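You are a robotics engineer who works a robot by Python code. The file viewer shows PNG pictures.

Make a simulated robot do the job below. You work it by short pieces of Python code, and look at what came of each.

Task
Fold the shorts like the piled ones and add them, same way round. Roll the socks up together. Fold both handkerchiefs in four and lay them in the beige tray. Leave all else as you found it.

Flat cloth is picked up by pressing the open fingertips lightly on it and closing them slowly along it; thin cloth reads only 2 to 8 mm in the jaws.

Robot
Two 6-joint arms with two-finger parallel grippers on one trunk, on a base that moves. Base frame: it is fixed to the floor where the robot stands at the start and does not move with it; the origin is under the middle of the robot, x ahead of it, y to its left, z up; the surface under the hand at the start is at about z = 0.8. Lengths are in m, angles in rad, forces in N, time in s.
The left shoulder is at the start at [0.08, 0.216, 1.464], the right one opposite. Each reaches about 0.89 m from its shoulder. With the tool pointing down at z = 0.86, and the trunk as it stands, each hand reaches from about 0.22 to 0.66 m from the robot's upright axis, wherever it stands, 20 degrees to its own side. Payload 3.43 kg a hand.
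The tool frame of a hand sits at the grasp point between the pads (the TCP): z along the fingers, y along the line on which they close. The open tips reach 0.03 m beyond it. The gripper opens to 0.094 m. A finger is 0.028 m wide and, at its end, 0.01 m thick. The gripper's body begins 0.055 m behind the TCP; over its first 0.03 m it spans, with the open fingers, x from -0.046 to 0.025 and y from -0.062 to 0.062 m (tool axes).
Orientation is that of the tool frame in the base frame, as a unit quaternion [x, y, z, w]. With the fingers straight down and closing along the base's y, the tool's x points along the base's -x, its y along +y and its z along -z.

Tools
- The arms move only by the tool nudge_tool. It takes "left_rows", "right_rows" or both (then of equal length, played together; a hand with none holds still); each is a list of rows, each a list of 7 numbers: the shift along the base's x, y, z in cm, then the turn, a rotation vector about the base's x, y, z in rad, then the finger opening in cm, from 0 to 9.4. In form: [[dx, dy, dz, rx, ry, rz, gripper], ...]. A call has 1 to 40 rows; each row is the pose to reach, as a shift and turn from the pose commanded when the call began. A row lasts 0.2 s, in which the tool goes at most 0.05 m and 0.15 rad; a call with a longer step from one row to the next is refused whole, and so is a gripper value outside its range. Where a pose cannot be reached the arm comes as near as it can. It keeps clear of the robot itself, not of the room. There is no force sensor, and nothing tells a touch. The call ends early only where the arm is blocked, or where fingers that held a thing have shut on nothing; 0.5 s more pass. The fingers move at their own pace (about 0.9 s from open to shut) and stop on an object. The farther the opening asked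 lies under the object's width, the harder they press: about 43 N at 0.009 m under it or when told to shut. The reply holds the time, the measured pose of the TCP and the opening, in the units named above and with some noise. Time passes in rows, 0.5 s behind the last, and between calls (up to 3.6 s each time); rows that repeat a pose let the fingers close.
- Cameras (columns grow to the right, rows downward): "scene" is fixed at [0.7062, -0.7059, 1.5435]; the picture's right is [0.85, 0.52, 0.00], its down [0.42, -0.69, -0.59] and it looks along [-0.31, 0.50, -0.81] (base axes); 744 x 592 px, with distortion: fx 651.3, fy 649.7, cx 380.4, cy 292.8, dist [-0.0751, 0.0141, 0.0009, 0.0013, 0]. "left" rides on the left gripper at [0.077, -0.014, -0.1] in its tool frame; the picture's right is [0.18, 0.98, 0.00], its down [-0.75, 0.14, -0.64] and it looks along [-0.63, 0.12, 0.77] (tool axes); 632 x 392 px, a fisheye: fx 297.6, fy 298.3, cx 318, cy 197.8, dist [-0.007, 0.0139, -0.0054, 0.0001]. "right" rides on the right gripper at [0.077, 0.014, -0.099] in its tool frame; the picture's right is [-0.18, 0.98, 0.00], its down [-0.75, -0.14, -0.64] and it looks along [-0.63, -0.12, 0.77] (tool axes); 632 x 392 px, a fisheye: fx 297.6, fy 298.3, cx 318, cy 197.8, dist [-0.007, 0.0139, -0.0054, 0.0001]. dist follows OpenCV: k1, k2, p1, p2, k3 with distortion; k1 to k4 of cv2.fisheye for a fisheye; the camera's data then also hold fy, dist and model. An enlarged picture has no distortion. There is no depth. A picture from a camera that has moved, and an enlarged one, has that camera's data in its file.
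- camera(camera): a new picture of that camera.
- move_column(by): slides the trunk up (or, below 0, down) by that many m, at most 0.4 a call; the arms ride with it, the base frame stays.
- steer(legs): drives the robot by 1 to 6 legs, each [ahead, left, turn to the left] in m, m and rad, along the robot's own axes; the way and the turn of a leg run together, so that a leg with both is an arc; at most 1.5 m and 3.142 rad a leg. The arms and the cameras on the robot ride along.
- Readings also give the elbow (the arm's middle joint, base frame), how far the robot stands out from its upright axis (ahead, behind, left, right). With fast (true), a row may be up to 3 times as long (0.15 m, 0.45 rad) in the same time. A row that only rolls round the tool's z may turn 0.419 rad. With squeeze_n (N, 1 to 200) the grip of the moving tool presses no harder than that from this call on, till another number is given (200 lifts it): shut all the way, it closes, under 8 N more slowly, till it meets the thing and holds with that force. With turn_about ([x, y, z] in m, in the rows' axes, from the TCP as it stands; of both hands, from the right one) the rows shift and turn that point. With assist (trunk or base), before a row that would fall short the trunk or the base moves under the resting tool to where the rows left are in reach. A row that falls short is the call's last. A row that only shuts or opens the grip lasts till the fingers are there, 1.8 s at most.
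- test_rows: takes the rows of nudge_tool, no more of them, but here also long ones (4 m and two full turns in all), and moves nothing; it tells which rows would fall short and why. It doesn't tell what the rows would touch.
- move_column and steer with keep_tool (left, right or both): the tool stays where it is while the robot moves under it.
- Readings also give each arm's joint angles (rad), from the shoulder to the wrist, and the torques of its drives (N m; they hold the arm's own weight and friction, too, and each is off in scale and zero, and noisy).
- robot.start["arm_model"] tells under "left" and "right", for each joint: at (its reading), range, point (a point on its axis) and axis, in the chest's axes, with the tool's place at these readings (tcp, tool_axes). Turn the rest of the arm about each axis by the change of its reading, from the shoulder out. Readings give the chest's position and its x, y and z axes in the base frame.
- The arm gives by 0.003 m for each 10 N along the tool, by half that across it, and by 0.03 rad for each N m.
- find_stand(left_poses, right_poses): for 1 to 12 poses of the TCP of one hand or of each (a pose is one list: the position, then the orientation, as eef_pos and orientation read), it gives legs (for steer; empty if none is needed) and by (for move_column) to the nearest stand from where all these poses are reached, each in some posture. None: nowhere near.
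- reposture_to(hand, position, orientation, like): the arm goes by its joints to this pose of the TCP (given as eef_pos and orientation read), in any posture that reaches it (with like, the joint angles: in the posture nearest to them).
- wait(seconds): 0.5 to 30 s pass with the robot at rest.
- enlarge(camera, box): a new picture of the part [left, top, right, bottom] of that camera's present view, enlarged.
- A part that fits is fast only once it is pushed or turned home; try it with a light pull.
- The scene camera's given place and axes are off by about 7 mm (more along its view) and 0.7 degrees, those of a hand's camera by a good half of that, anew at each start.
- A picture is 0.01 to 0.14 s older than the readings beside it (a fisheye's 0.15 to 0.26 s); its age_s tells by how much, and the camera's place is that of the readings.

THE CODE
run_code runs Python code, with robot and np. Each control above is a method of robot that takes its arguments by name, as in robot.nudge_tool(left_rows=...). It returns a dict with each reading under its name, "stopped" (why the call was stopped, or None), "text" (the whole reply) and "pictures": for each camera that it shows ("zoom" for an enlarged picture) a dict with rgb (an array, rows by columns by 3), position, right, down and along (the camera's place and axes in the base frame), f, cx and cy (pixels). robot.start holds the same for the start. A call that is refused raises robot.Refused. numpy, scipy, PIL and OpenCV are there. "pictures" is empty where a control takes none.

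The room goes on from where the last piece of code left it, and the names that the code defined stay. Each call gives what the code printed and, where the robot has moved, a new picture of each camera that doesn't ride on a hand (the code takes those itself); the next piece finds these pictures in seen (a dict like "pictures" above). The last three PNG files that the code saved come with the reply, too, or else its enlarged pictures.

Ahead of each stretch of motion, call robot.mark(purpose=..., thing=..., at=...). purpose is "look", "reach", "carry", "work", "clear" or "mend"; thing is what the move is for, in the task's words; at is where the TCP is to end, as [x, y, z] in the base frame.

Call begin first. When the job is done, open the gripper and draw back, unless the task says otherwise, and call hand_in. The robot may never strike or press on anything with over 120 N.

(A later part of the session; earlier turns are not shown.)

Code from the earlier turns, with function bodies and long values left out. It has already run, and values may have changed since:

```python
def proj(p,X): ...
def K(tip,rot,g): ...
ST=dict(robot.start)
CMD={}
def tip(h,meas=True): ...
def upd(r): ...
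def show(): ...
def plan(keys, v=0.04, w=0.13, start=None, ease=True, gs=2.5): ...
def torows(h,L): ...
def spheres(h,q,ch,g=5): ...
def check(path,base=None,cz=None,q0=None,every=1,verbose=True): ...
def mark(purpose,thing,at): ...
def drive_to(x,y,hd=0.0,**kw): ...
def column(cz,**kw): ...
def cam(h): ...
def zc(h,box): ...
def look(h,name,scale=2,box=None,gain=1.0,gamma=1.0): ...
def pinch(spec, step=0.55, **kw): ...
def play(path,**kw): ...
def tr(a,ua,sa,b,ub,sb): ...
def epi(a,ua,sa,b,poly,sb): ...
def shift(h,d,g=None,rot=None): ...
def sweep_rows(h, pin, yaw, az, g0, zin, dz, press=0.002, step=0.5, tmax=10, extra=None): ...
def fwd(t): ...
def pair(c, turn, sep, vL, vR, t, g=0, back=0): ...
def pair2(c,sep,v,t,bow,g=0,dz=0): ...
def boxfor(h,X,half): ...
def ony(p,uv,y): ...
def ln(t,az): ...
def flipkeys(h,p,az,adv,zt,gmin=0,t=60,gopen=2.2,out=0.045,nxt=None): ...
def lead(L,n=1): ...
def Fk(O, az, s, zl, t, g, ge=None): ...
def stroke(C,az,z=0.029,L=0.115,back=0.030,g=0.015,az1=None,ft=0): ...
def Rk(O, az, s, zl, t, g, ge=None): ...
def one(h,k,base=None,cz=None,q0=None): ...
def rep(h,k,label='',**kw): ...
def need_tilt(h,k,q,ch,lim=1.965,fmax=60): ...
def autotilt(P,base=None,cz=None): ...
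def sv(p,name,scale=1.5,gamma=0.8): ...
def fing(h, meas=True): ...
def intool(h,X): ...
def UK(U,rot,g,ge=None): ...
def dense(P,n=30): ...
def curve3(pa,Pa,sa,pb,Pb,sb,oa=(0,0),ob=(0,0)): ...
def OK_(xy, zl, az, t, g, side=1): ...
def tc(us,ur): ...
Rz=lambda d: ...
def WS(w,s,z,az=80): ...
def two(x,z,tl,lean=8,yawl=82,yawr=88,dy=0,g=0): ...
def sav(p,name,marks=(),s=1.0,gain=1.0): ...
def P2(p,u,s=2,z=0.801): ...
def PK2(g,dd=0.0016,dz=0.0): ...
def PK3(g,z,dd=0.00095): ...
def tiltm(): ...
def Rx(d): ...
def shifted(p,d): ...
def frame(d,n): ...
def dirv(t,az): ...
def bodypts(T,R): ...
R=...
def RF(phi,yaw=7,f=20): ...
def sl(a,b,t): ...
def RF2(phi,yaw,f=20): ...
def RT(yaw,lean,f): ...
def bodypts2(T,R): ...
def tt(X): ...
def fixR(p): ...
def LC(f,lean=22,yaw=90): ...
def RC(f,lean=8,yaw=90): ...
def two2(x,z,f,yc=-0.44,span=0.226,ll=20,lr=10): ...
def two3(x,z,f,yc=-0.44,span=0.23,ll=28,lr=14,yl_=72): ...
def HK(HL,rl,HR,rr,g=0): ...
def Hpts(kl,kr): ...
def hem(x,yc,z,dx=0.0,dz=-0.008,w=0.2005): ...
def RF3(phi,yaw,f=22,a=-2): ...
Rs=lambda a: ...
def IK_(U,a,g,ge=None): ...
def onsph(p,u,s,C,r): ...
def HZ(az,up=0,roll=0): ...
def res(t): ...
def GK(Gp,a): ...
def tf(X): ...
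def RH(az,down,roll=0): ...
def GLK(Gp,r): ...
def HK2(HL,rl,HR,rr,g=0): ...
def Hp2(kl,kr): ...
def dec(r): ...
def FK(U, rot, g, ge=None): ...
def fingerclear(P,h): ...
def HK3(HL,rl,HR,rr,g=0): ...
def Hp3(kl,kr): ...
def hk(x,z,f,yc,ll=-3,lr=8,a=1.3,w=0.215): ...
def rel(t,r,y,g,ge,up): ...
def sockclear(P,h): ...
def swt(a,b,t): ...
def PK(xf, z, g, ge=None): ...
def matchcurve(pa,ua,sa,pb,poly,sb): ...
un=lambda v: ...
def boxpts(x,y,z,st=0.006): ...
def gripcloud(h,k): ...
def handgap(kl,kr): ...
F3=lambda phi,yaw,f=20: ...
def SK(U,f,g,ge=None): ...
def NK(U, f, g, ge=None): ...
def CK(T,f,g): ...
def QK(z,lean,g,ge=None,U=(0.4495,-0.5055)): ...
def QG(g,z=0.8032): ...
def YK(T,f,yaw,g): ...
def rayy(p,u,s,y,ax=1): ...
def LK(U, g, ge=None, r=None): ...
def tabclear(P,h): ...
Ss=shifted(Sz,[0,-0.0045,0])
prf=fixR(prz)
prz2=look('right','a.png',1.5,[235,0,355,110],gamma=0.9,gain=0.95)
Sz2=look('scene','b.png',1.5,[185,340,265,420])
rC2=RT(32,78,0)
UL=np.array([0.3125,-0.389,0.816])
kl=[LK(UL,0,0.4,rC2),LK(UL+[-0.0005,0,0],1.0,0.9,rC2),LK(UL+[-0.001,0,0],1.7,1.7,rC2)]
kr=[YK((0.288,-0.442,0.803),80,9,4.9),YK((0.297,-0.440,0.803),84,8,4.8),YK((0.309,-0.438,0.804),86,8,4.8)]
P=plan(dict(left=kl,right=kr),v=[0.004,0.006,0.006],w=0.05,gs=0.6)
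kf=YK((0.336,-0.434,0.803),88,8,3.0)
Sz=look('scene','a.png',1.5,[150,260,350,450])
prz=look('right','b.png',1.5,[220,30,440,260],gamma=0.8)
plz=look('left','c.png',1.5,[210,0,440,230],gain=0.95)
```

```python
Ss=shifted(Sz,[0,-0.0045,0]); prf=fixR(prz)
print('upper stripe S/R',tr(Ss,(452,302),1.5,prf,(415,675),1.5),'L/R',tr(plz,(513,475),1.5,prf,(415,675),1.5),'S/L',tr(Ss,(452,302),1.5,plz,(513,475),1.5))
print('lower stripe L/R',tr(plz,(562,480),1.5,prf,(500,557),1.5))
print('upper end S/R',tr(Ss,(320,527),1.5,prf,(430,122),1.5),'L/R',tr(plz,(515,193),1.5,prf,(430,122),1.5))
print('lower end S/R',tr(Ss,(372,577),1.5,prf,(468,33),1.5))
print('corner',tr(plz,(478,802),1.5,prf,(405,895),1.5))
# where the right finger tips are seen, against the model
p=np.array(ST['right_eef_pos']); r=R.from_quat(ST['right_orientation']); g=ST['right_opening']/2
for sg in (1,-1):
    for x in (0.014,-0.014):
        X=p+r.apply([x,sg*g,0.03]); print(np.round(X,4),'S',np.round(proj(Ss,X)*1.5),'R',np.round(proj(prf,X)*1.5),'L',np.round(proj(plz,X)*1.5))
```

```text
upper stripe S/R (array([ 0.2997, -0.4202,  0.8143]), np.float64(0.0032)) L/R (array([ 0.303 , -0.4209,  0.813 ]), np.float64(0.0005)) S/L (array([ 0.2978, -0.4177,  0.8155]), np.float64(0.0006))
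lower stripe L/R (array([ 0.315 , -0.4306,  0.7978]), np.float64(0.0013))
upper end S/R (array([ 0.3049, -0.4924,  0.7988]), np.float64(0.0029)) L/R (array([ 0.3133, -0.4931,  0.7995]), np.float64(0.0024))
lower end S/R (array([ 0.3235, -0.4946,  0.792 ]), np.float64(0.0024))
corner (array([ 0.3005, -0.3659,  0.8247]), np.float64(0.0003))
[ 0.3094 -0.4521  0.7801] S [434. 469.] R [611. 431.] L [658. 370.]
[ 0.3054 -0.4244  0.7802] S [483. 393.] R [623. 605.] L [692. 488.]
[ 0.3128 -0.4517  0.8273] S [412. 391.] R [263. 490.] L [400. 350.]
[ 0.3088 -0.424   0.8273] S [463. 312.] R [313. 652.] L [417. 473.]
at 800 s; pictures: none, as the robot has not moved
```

```python
rG=Rz(7)*Rx(7)*RC(88,0,90); print(np.round(rG.as_matrix().T,3))
def GU(U,g,ge=None,r=None):   # right: upper finger's inner tip edge at U
    r=rG if r is None else r; ge=g if ge is None else ge
    return K(np.array(U)+r.apply([0,1,0])*ge/200,r,g)
kr=[GU((0.3195,-0.4365,0.823),4.0),GU((0.321,-0.436,0.8105),3.0),GU((0.335,-0.4345,0.8085),2.8)]
P=plan(dict(right=kr),v=[0.008,0.006,0.004],w=0.06,gs=0.6); check(P,every=3); print(tabclear(P,'right'),[round(handgap(CMD['left'],a),3) for a in P['right']])
mark('reach','purple handkerchief',kr[-1][0])
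print(play(P)); show()
Sz=look('scene','a.png',1.5,[150,260,350,450]); prz=look('right','b.png',1.5,[220,30,440,260],gamma=0.8); plz=look('left','c.png',1.5,[210,0,440,230],gain=0.95)
```

```text
[[ 0.121 -0.985 -0.122]
 [-0.049  0.117 -0.992]
 [ 0.991  0.126 -0.035]]
 0 | r [-0.91 -0.24  1.20 -2.06 -0.89  0.79] e0.000 wall0.499 sill0.49 tab9.000 | gap 0.032
 3 | r [-0.90 -0.19  1.10 -2.12 -0.93  0.95] e0.000 wall0.492 sill0.50 tab9.000 | gap 0.037
 6 | r [-0.86 -0.16  1.07 -2.16 -0.91  0.98] e0.000 wall0.481 sill0.49 tab9.000 | gap 0.037
 7 | r [-0.85 -0.16  1.07 -2.17 -0.90  0.98] e0.000 wall0.478 sill0.48 tab9.000 | gap 0.037
[27.2, 22.2, 20.1, 19.0, 16.8, 13.0, 7.9, 4.7] [0.024, 0.023, 0.024, 0.025, 0.025, 0.025, 0.025, 0.025]
True
left tip [ 0.3128 -0.3906  0.8243] err mm [ 0.3 -0.1 -0.1] rot 0.004 open 0.0175 q [-0.033, -0.26, 0.0, 1.431, 1.6, -0.939, -0.344] tau [-0.71, 3.3, 1.08, 8.34, 0.99, -0.37, 0.1]
right tip [ 0.3343 -0.4332  0.7945] err mm [ 0.  -0.3 -0.2] rot 0.004 open 0.0278 q [-0.857, -0.168, 0.0, 1.08, -2.152, -0.901, 0.97] tau [0.02, 2.99, -0.14, 4.06, -0.72, -1.07, -0.18]
t 801.6 base [-0.1152, -0.3993, -0.014] chest [-0.1119, -0.3994, 1.3905]
at 802 s; pictures: scene, a.png, b.png, c.png
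```

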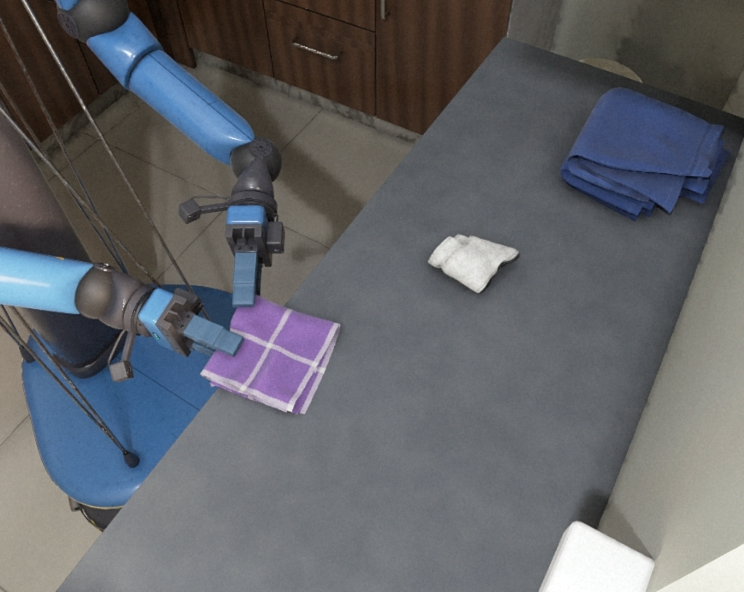

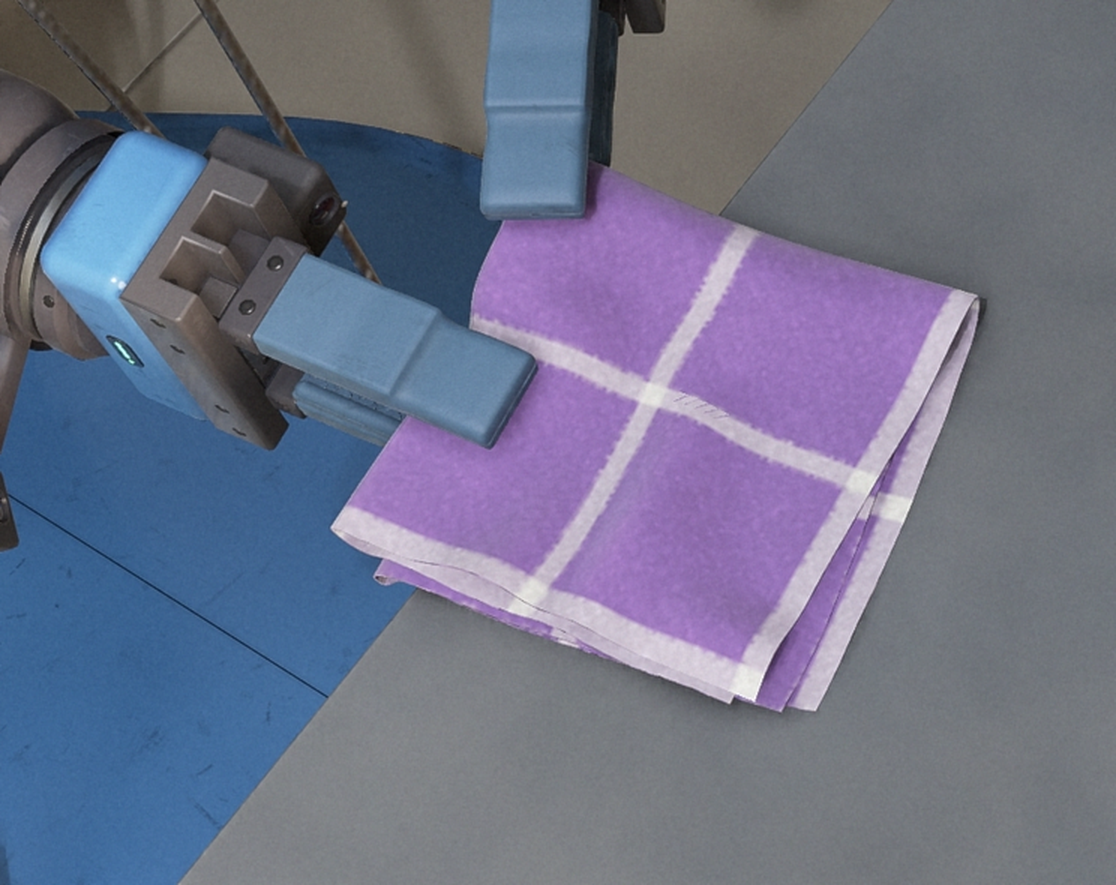

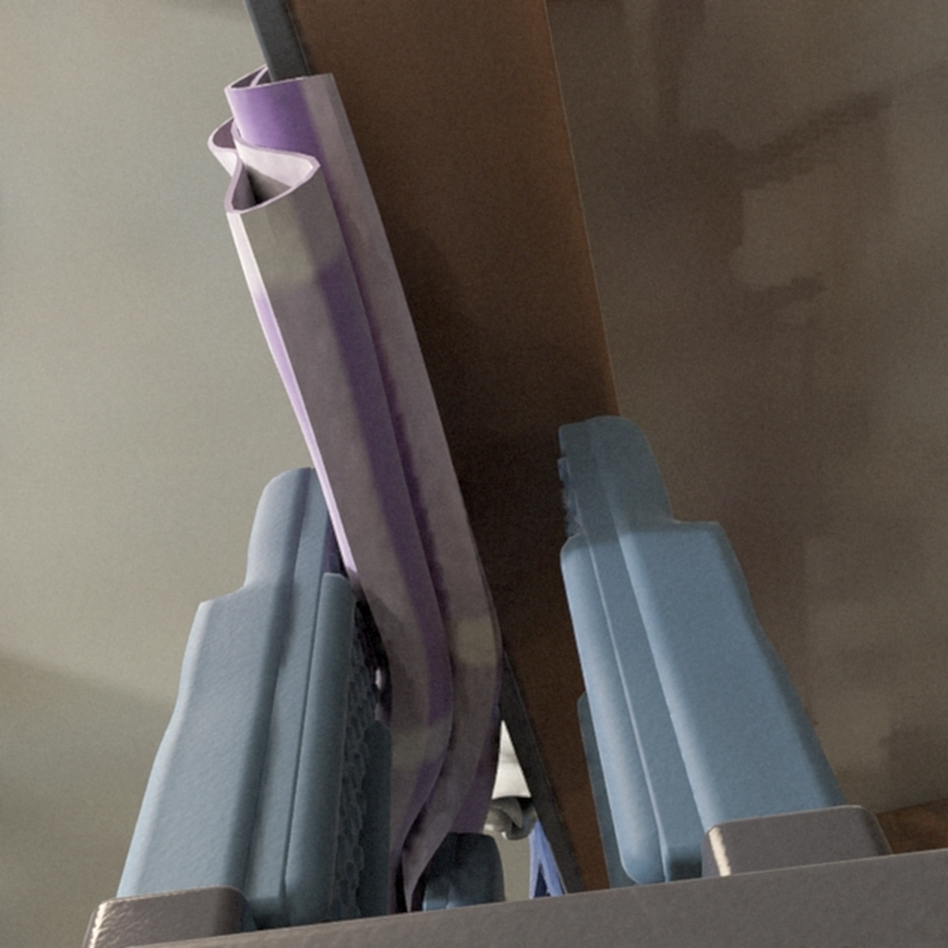

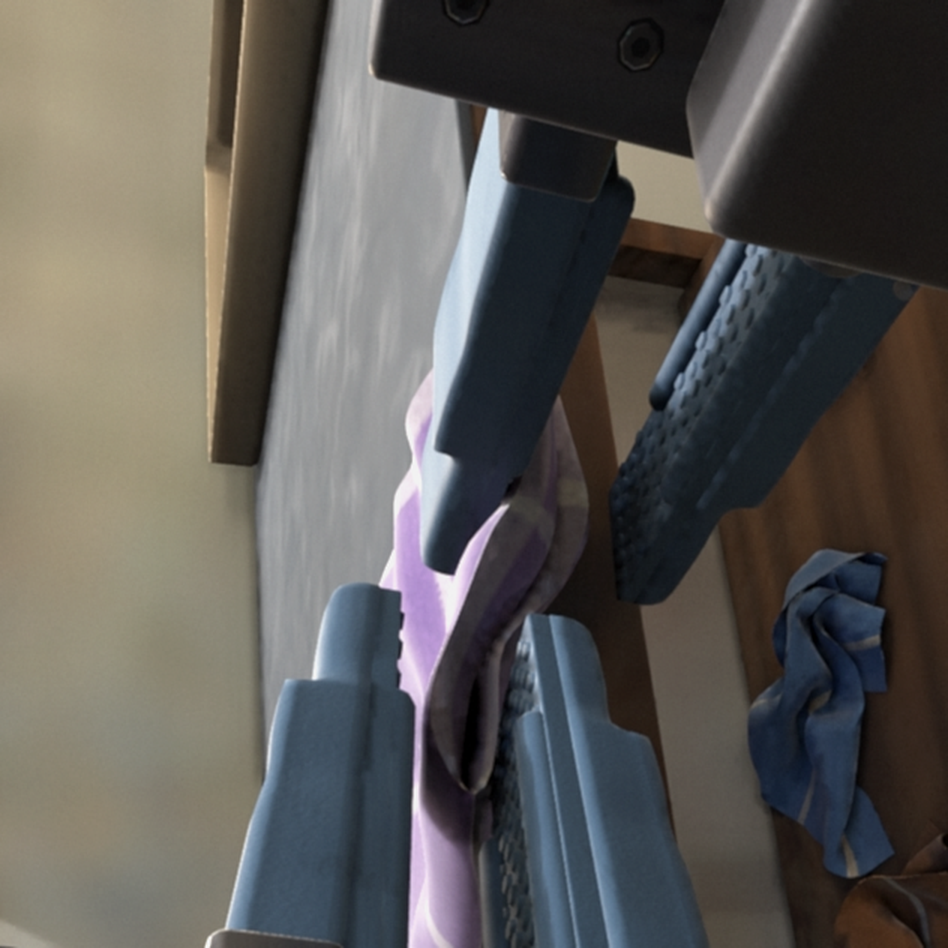

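```python
Ug=np.array((0.335,-0.4345,0.8085))
kr=[GU(Ug+[0,0,0.0005],1.6,1.9),GU(Ug+[0,0,0.001],0.7,1.0),GU(Ug+[0,0,0.0015],0,0.6),GU(Ug+[-0.0005,0,0.004],0,0.5)]
P=plan(dict(right=kr),v=[0.01,0.01,0.01,0.0013],gs=0.7,ease=False); print(len(P['right']),tabclear(P,'right'))
mark('reach','purple handkerchief',kr[-1][0])
print(play(P)); show()
Sz=look('scene','a.png',1.5,[150,260,350,450]); prz=look('right','b.png',1.5,[220,30,440,260],gamma=0.8); plz=look('left','c.png',1.5,[210,0,440,230],gain=0.95)
```

```text
7 [4.4, 4.1, 3.8, 3.8, 3.8, 4.0, 4.4]
True
left tip [ 0.3127 -0.3907  0.8244] err mm [ 0.2 -0.2  0. ] rot 0.004 open 0.0175 q [-0.033, -0.26, 0.0, 1.431, 1.6, -0.939, -0.344] tau [-0.66, 3.03, 1.06, 8.06, 1.04, -0.37, 0.18]
right tip [ 0.335  -0.4343  0.8098] err mm [ 0.7 -0.1 -0.3] rot 0.004 open 0.0061 q [-0.85, -0.202, 0.0, 1.176, -2.115, -0.864, 0.908] tau [-0.07, 2.55, -0.05, 4.26, -0.74, -0.98, -0.21]
t 803.2 base [-0.1152, -0.3993, -0.014] chest [-0.1121, -0.3996, 1.3905]
at 803 s; pictures: scene, a.png, b.png, c.png
```

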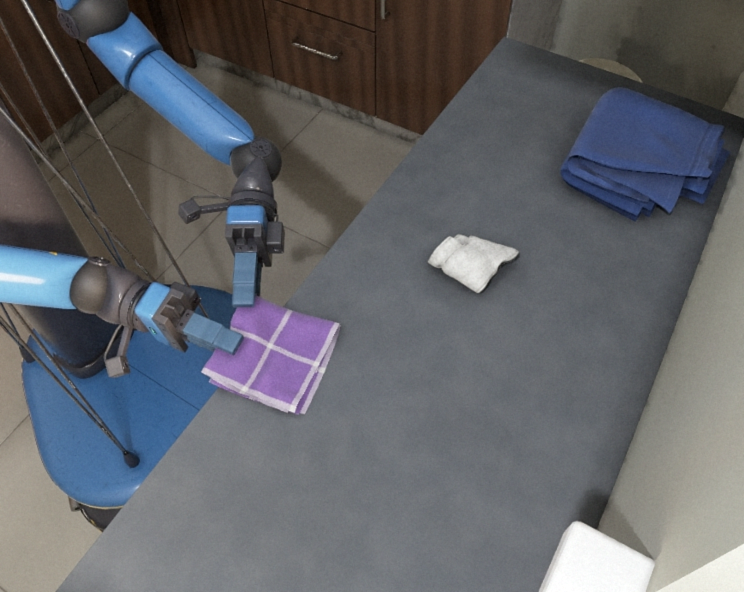

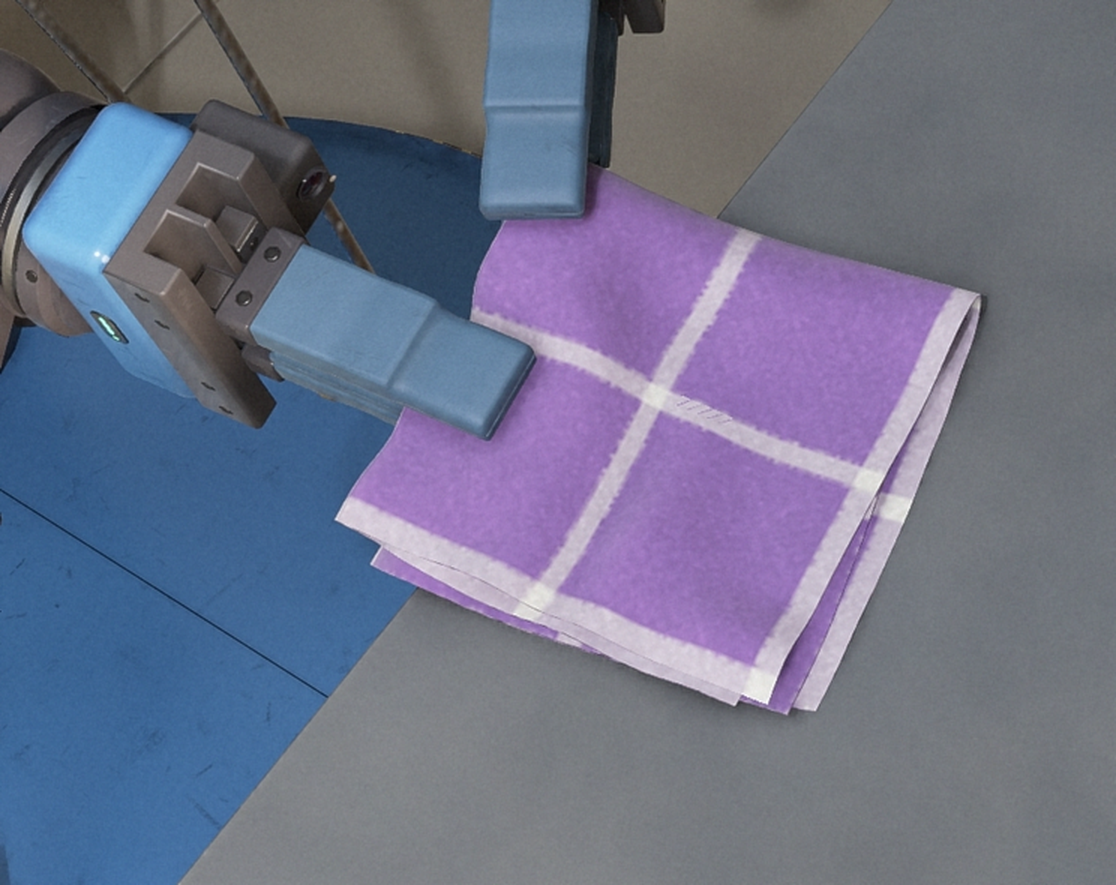

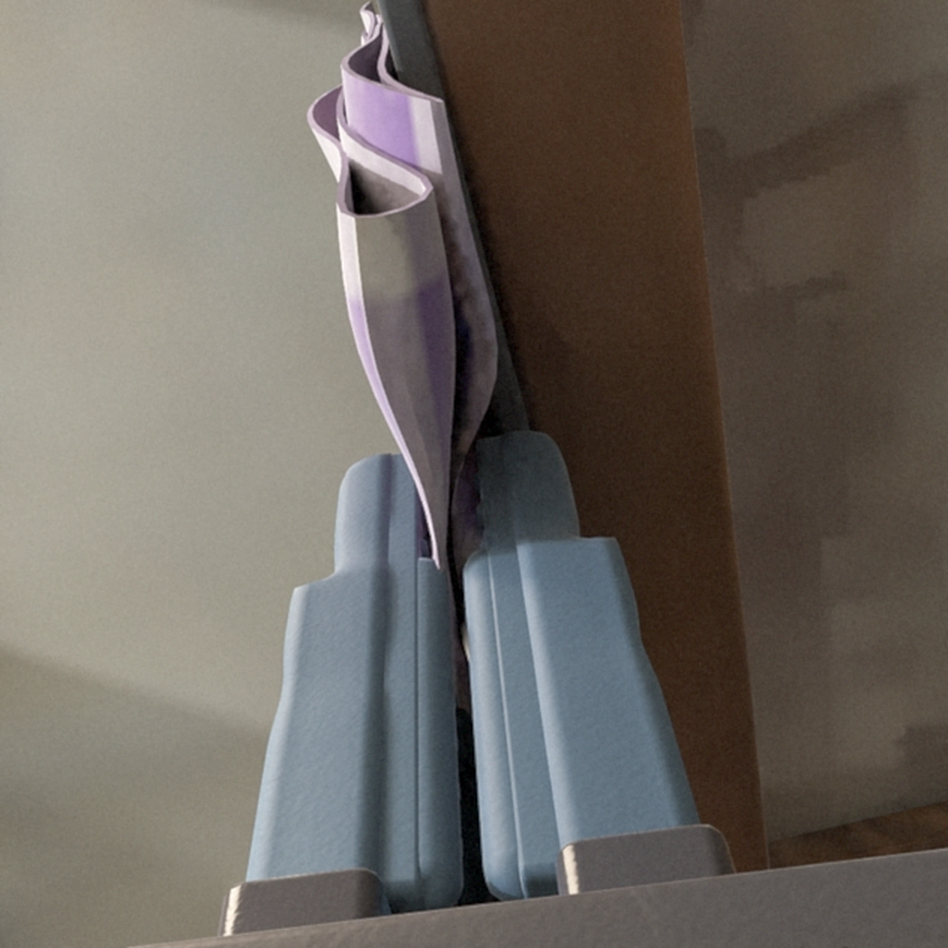

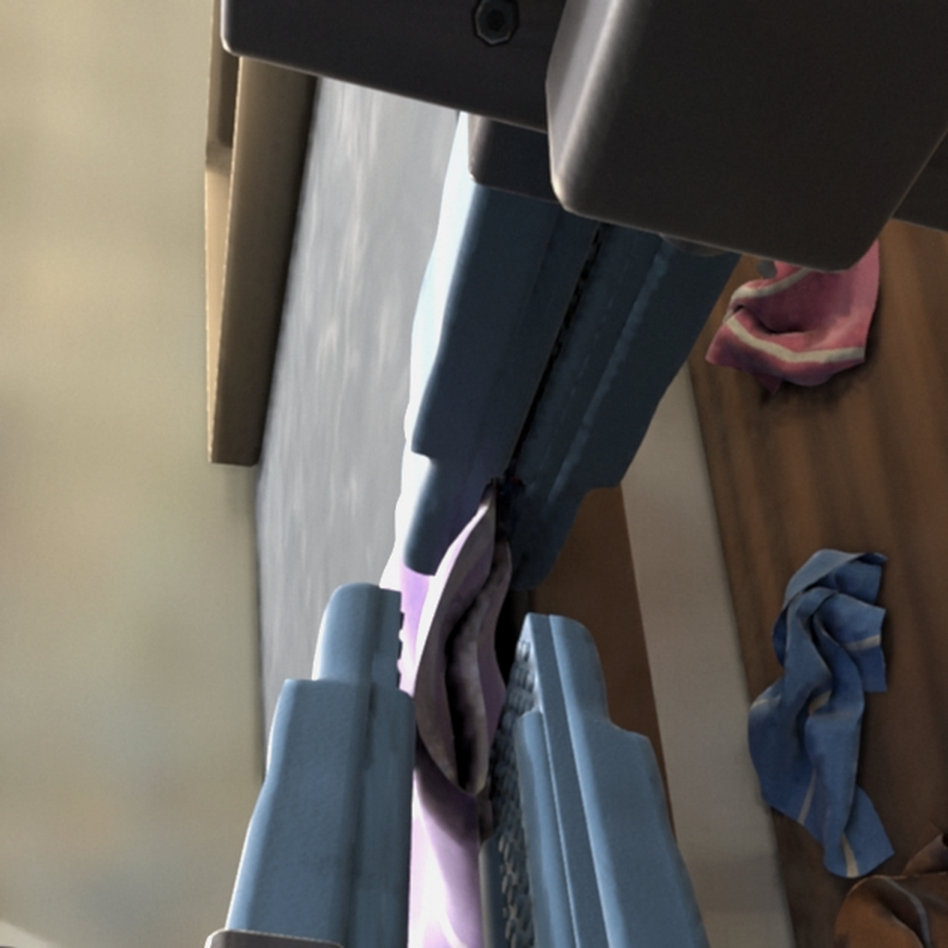

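```python
hd2=np.array([np.sin(np.radians(32)),-np.cos(np.radians(32)),0]); UL2=UL+[-0.001,0,0]
Tg=tip('right',False)
kl=[LK(UL2-0.008*hd2+[0,0,-0.007],3.0,3.0,rC2),LK(UL2-0.045*hd2+[0,0,-0.008],3.2,3.2,rC2),K((0.282,-0.30,0.85),sl(rC2,RT(10,40,6),0.35),3.2),K((0.29,-0.27,0.895),sl(rC2,RT(10,40,6),0.7),3.2),K((0.30,-0.26,0.93),RT(10,40,6),3.2)]
kr=[K(Tg+[0,0,0.001],rG,0),K(Tg+[0.001,0,0.006],rG,0),K((0.352,-0.433,0.855),Rz(6)*Rx(3)*RC(68,0,90),0),YK((0.385,-0.435,0.912),49,4,0),YK((0.425,-0.46,0.972),36,2,0)]
P=plan(dict(left=kl,right=kr),v=[0.008,0.015,0.025,0.025,0.028],w=0.11,gs=1.0); q=check(P,every=2); print(tabclear(P,'right'),tabclear(P,'left'),[round(handgap(b,a),3) for a,b in zip(P['right'],P['left'])])
kc=[YK((0.46,-0.58,0.985),35,1,0),YK((0.51,-0.78,0.985),35,0,0),YK((0.555,-0.928,0.975),35,0,0),YK((0.553,-0.928,0.925),38,0,0),YK((0.50,-0.928,0.875),38,0,0),YK((0.452,-0.928,0.818),33,0,0)]
Pc=plan(dict(right=kc),v=0.035,start=dict(right=kr[-1])); check(Pc,every=2,q0=q)
print(robot.test_rows(right_rows=torows('right',P['right']+Pc['right']))['text'])
```

```text
0 | l [-0.03 -0.26  1.43  1.60 -0.94 -0.34] e0.000 wall0.495 sill0.50 tab9.000 | r [-0.84 -0.20  1.17 -2.13 -0.86  0.92] e0.000 wall0.478 sill0.48 tab9.000 | gap 0.035
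 2 | l [ 0.04 -0.28  1.45  1.58 -1.00 -0.35] e0.000 wall0.505 sill0.51 tab9.000 | r [-0.84 -0.20  1.18 -2.12 -0.86  0.91] e0.000 wall0.478 sill0.48 tab9.000 | gap 0.051
 4 | l [ 0.18 -0.31  1.50  1.48 -1.13 -0.33] e0.000 wall0.518 sill0.53 tab9.000 | r [-0.83 -0.23  1.27 -2.03 -0.79  0.80] e0.000 wall0.476 sill0.48 tab9.000 | gap 0.068
 6 | l [ 0.30 -0.33  1.66  1.25 -1.29 -0.20] e0.000 wall0.522 sill0.54 tab9.000 | r [-0.78 -0.30  1.57 -1.50 -0.61  0.19] e0.000 wall0.466 sill0.46 tab9.000 | gap 0.082
 8 | l [ 0.36 -0.31  1.81  1.07 -1.44 -0.08] e0.000 wall0.521 sill0.54 tab9.000 | r [-0.71 -0.28  1.80 -0.86 -0.70 -0.51] e0.000 wall0.450 sill0.43 tab9.000 | gap 0.098
10 | l [ 0.35 -0.27  1.95  0.92 -1.58  0.04] e0.000 wall0.513 sill0.54 tab9.000 | r [-0.63 -0.18  1.95 -0.49 -1.01 -0.93] e0.000 wall0.427 sill0.40 tab0.170 | gap 0.115
12 | l [ 0.30 -0.21  2.05  0.81 -1.70  0.14] e0.000 wall0.499 sill0.53 tab9.000 | r [-0.54 -0.04  2.01 -0.32 -1.30 -1.12] e0.000 wall0.402 sill0.36 tab0.192 | gap 0.142
14 | l [ 0.25 -0.15  2.10  0.72 -1.79  0.20] e0.000 wall0.489 sill0.52 tab9.000 | r [-0.45  0.08  2.02 -0.23 -1.52 -1.23] e0.000 wall0.380 sill0.33 tab0.208 | gap 0.171
[4.5, 4.6, 4.4, 3.9, 5.2, 13.6, 27.1, 41.6, 57.6, 76.0, 95.3, 114.2, 133.4, 153.2, 164.4] [19.2, 22.3, 29.7, 38.3, 42.8, 46.6, 50.7, 55.7, 61.8, 70.8, 81.6, 92.0, 102.3, 112.3, 117.7] [0.026, 0.031, 0.041, 0.048, 0.051, 0.056, 0.065, 0.075, 0.083, 0.092, 0.101, 0.112, 0.128, 0.144, 0.153]
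 0 | r [-0.40  0.08  2.03 -0.20 -1.52 -1.27] e0.000 wall0.375 sill0.33 tab0.211 | gap 0.179
 2 | r [-0.22  0.10  2.05 -0.11 -1.53 -1.42] e0.000 wall0.356 sill0.30 tab0.220 | gap 0.240
 4 | r [-0.05  0.13  2.02 -0.01 -1.53 -1.55] e0.000 wall0.339 sill0.28 tab0.223 | gap 0.300
 6 | r [ 0.11  0.17  1.96  0.08 -1.52 -1.69] e0.000 wall0.324 sill0.27 tab0.223 | gap 0.337
 8 | r [ 0.26  0.24  1.86  0.16 -1.51 -1.81] e0.000 wall0.308 sill0.25 tab0.223 | gap 0.362
10 | r [ 0.38  0.33  1.73  0.22 -1.49 -1.92] e0.000 wall0.292 sill0.24 tab0.223 | gap 0.387
12 | r [ 0.51  0.48  1.49  0.29 -1.43 -2.05] e0.000 wall0.268 sill0.21 tab0.221 | gap 0.417
14 | r [ 0.58  0.61  1.25  0.34 -1.35 -2.15] e0.000 wall0.251 sill0.20 tab0.215 | gap 0.448
16 | r [ 0.60  0.57  1.14  0.39 -1.17 -2.23] e0.000 wall0.252 sill0.21 tab0.160 | gap 0.445
18 | r [ 0.65  0.44  1.20  0.43 -1.13 -2.31] e0.000 wall0.297 sill0.26 tab0.116 | gap 0.439
20 | r [ 0.69  0.37  1.19  0.42 -1.12 -2.37] e0.000 wall0.341 sill0.31 tab0.072 | gap 0.437
21 | r [ 0.70  0.36  1.17  0.41 -1.11 -2.39] e0.000 wall0.352 sill0.32 tab0.059 | gap 0.435
every row is in reach
at 803 s; pictures: scene
```

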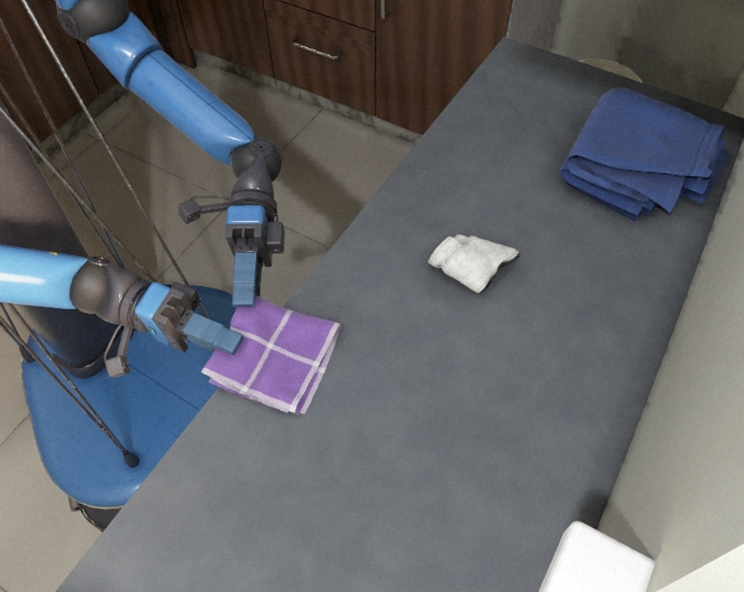

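```python
kl2=kl+[K((0.305,-0.255,0.94),RT(10,40,6),3.2)]; kr2=kr+[YK((0.452,-0.55,0.982),35,1,0)]
P=plan(dict(left=kl2,right=kr2),v=[0.008,0.015,0.022,0.022,0.025,0.028],w=0.11,gs=1.0)
mark('carry','purple handkerchief',kc[-1][0])
print(play(P)); show()
Sz=look('scene','a.png',1.5,[130,340,370,570]); pr=look('right','b.png',2); pl=look('left','c.png',2)
```

```text
True
left tip [ 0.3053 -0.2551  0.9402] err mm [ 0.3 -0.1  0.2] rot 0.003 open 0.0306 q [0.267, -0.138, 0.0, 2.119, 0.73, -1.826, 0.208] tau [-0.8, 5.78, 0.95, 8.2, 0.77, 0.32, 0.14]
right tip [ 0.4517 -0.5503  0.9817] err mm [-0.3 -0.3 -0.3] rot 0.003 open 0.0063 q [-0.194, 0.093, 0.0, 2.051, -0.093, -1.538, -1.433] tau [-0.29, 8.79, -0.24, 4.68, -0.23, 0.94, -0.13]
t 807.4 base [-0.1152, -0.3993, -0.014] chest [-0.1121, -0.3997, 1.3905]
at 809 s; pictures: scene, a.png, b.png, c.png
```

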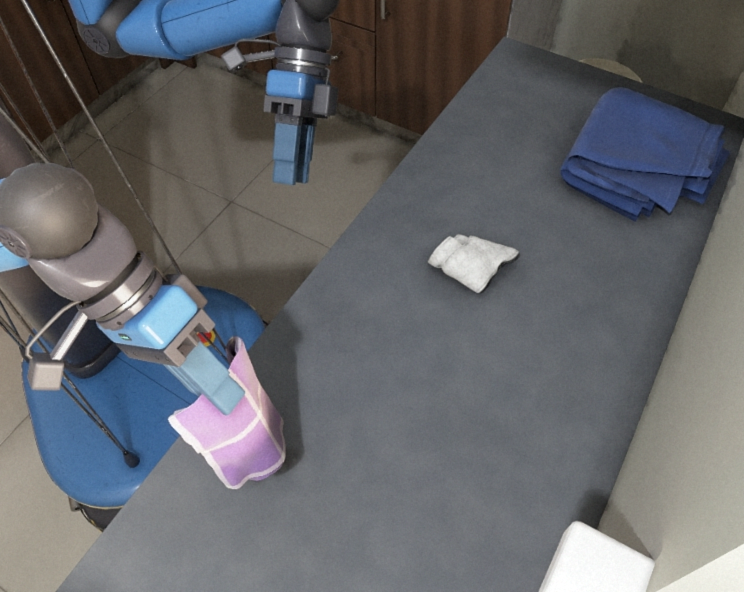

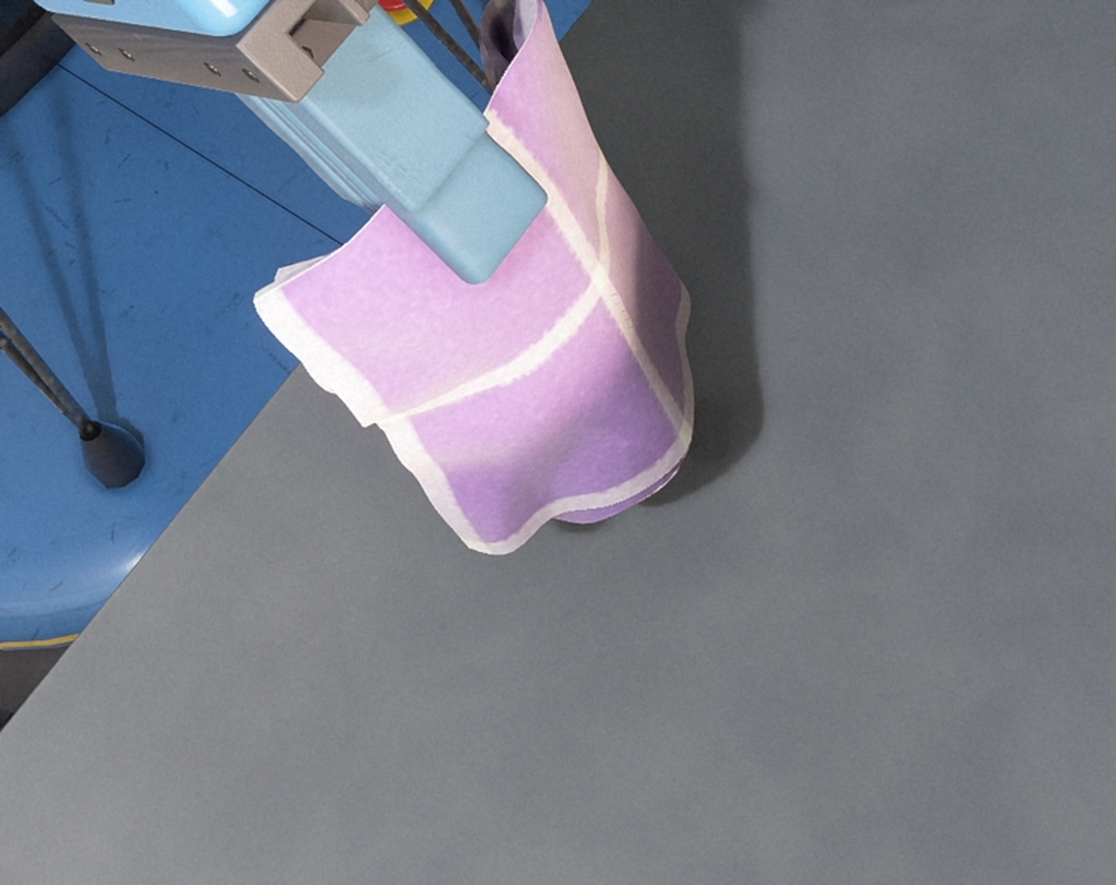

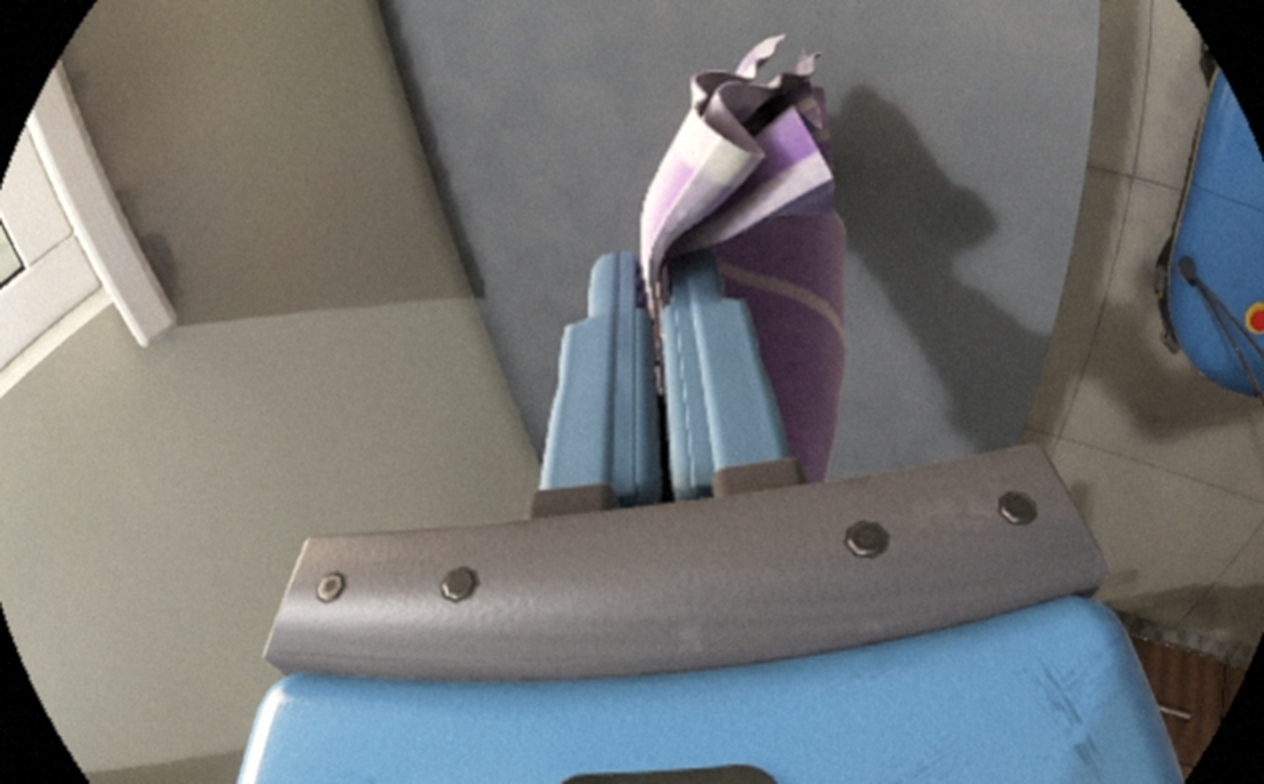

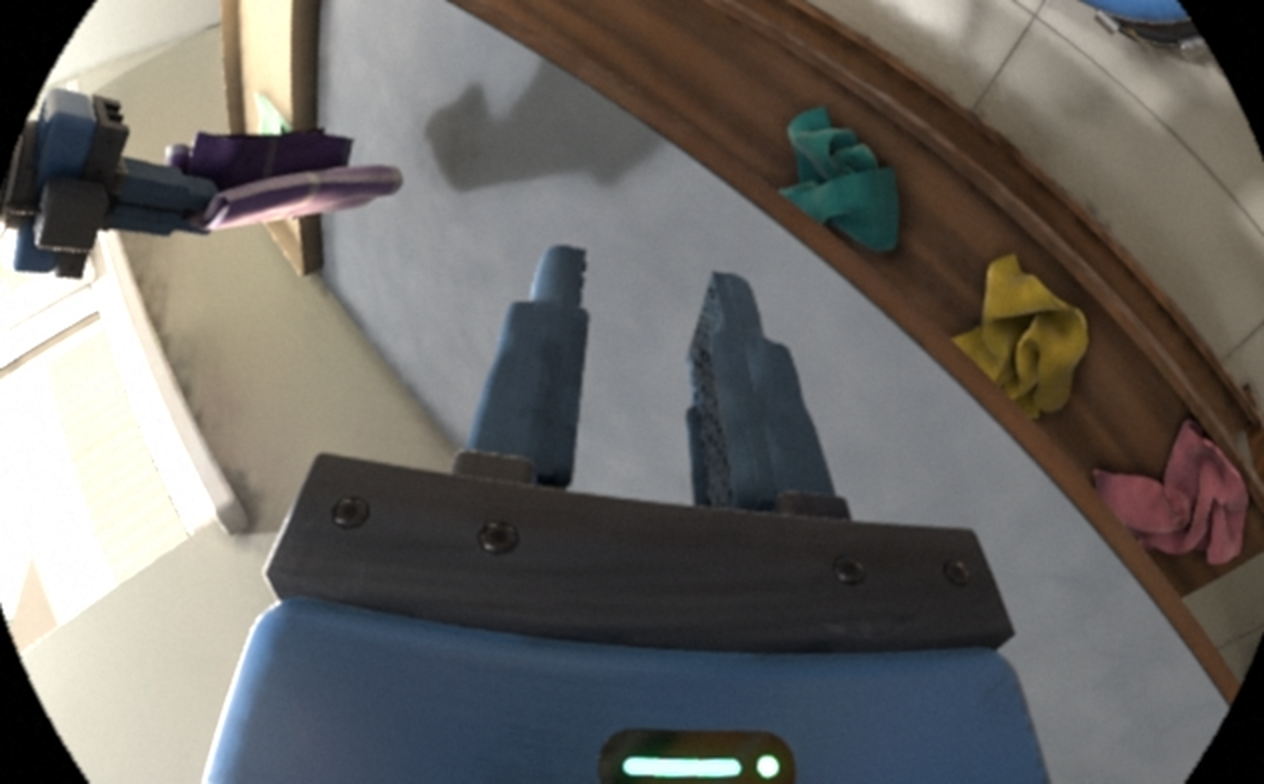

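```python
kr=[YK((0.47,-0.65,0.985),2,0,0)]
P=plan(dict(right=kr),v=0.025,w=0.11); check(P,every=2)
mark('carry','purple handkerchief',kc[-1][0])
print(play(P)); show()
Sz=look('scene','a.png',1.5,[100,370,340,592]); prz=look('right','b.png',1.5,[220,0,460,250]); plz=look('left','c.png',1.5,[30,10,230,170],gamma=0.7)
```

```text
0 | r [-0.16  0.14  2.01 -0.07 -1.61 -1.46] e0.000 wall0.350 sill0.30 tab0.226 | gap 0.263
 2 | r [-0.05  0.30  1.88 -0.01 -1.85 -1.55] e0.000 wall0.324 sill0.27 tab0.245 | gap 0.312
 4 | r [ 0.03  0.45  1.67  0.01 -2.01 -1.62] e0.004 wall0.291 sill0.23 tab0.256 | gap 0.328
 5 | r [ 0.05  0.49  1.60  0.00 -2.01 -1.64] e0.012 wall0.281 sill0.22 tab0.253 | gap 0.331
NOT RUN: right hand would fall short: row 5, 6 (row 5: joint 5 at its end (1 is at the shoulder); short by 0.005 m and 0.035 rad; the last pose is in reach with the trunk moved by 0.05 m; with assist the robot looks for a place from which the rows are in reach)
False
left tip [ 0.3053 -0.2551  0.9402] err mm [ 0.3 -0.1  0.2] rot 0.003 open 0.0306 q [0.267, -0.138, 0.0, 2.119, 0.73, -1.826, 0.208] tau [-0.8, 5.78, 0.95, 8.2, 0.77, 0.32, 0.14]
right tip [ 0.4517 -0.5503  0.9817] err mm [-0.3 -0.3 -0.3] rot 0.003 open 0.0063 q [-0.194, 0.093, 0.0, 2.051, -0.093, -1.538, -1.433] tau [-0.29, 8.79, -0.24, 4.68, -0.23, 0.94, -0.13]
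t 807.4 base [-0.1152, -0.3993, -0.014] chest [-0.1121, -0.3997, 1.3905]
at 809 s; pictures: scene, a.png, b.png, c.png
```

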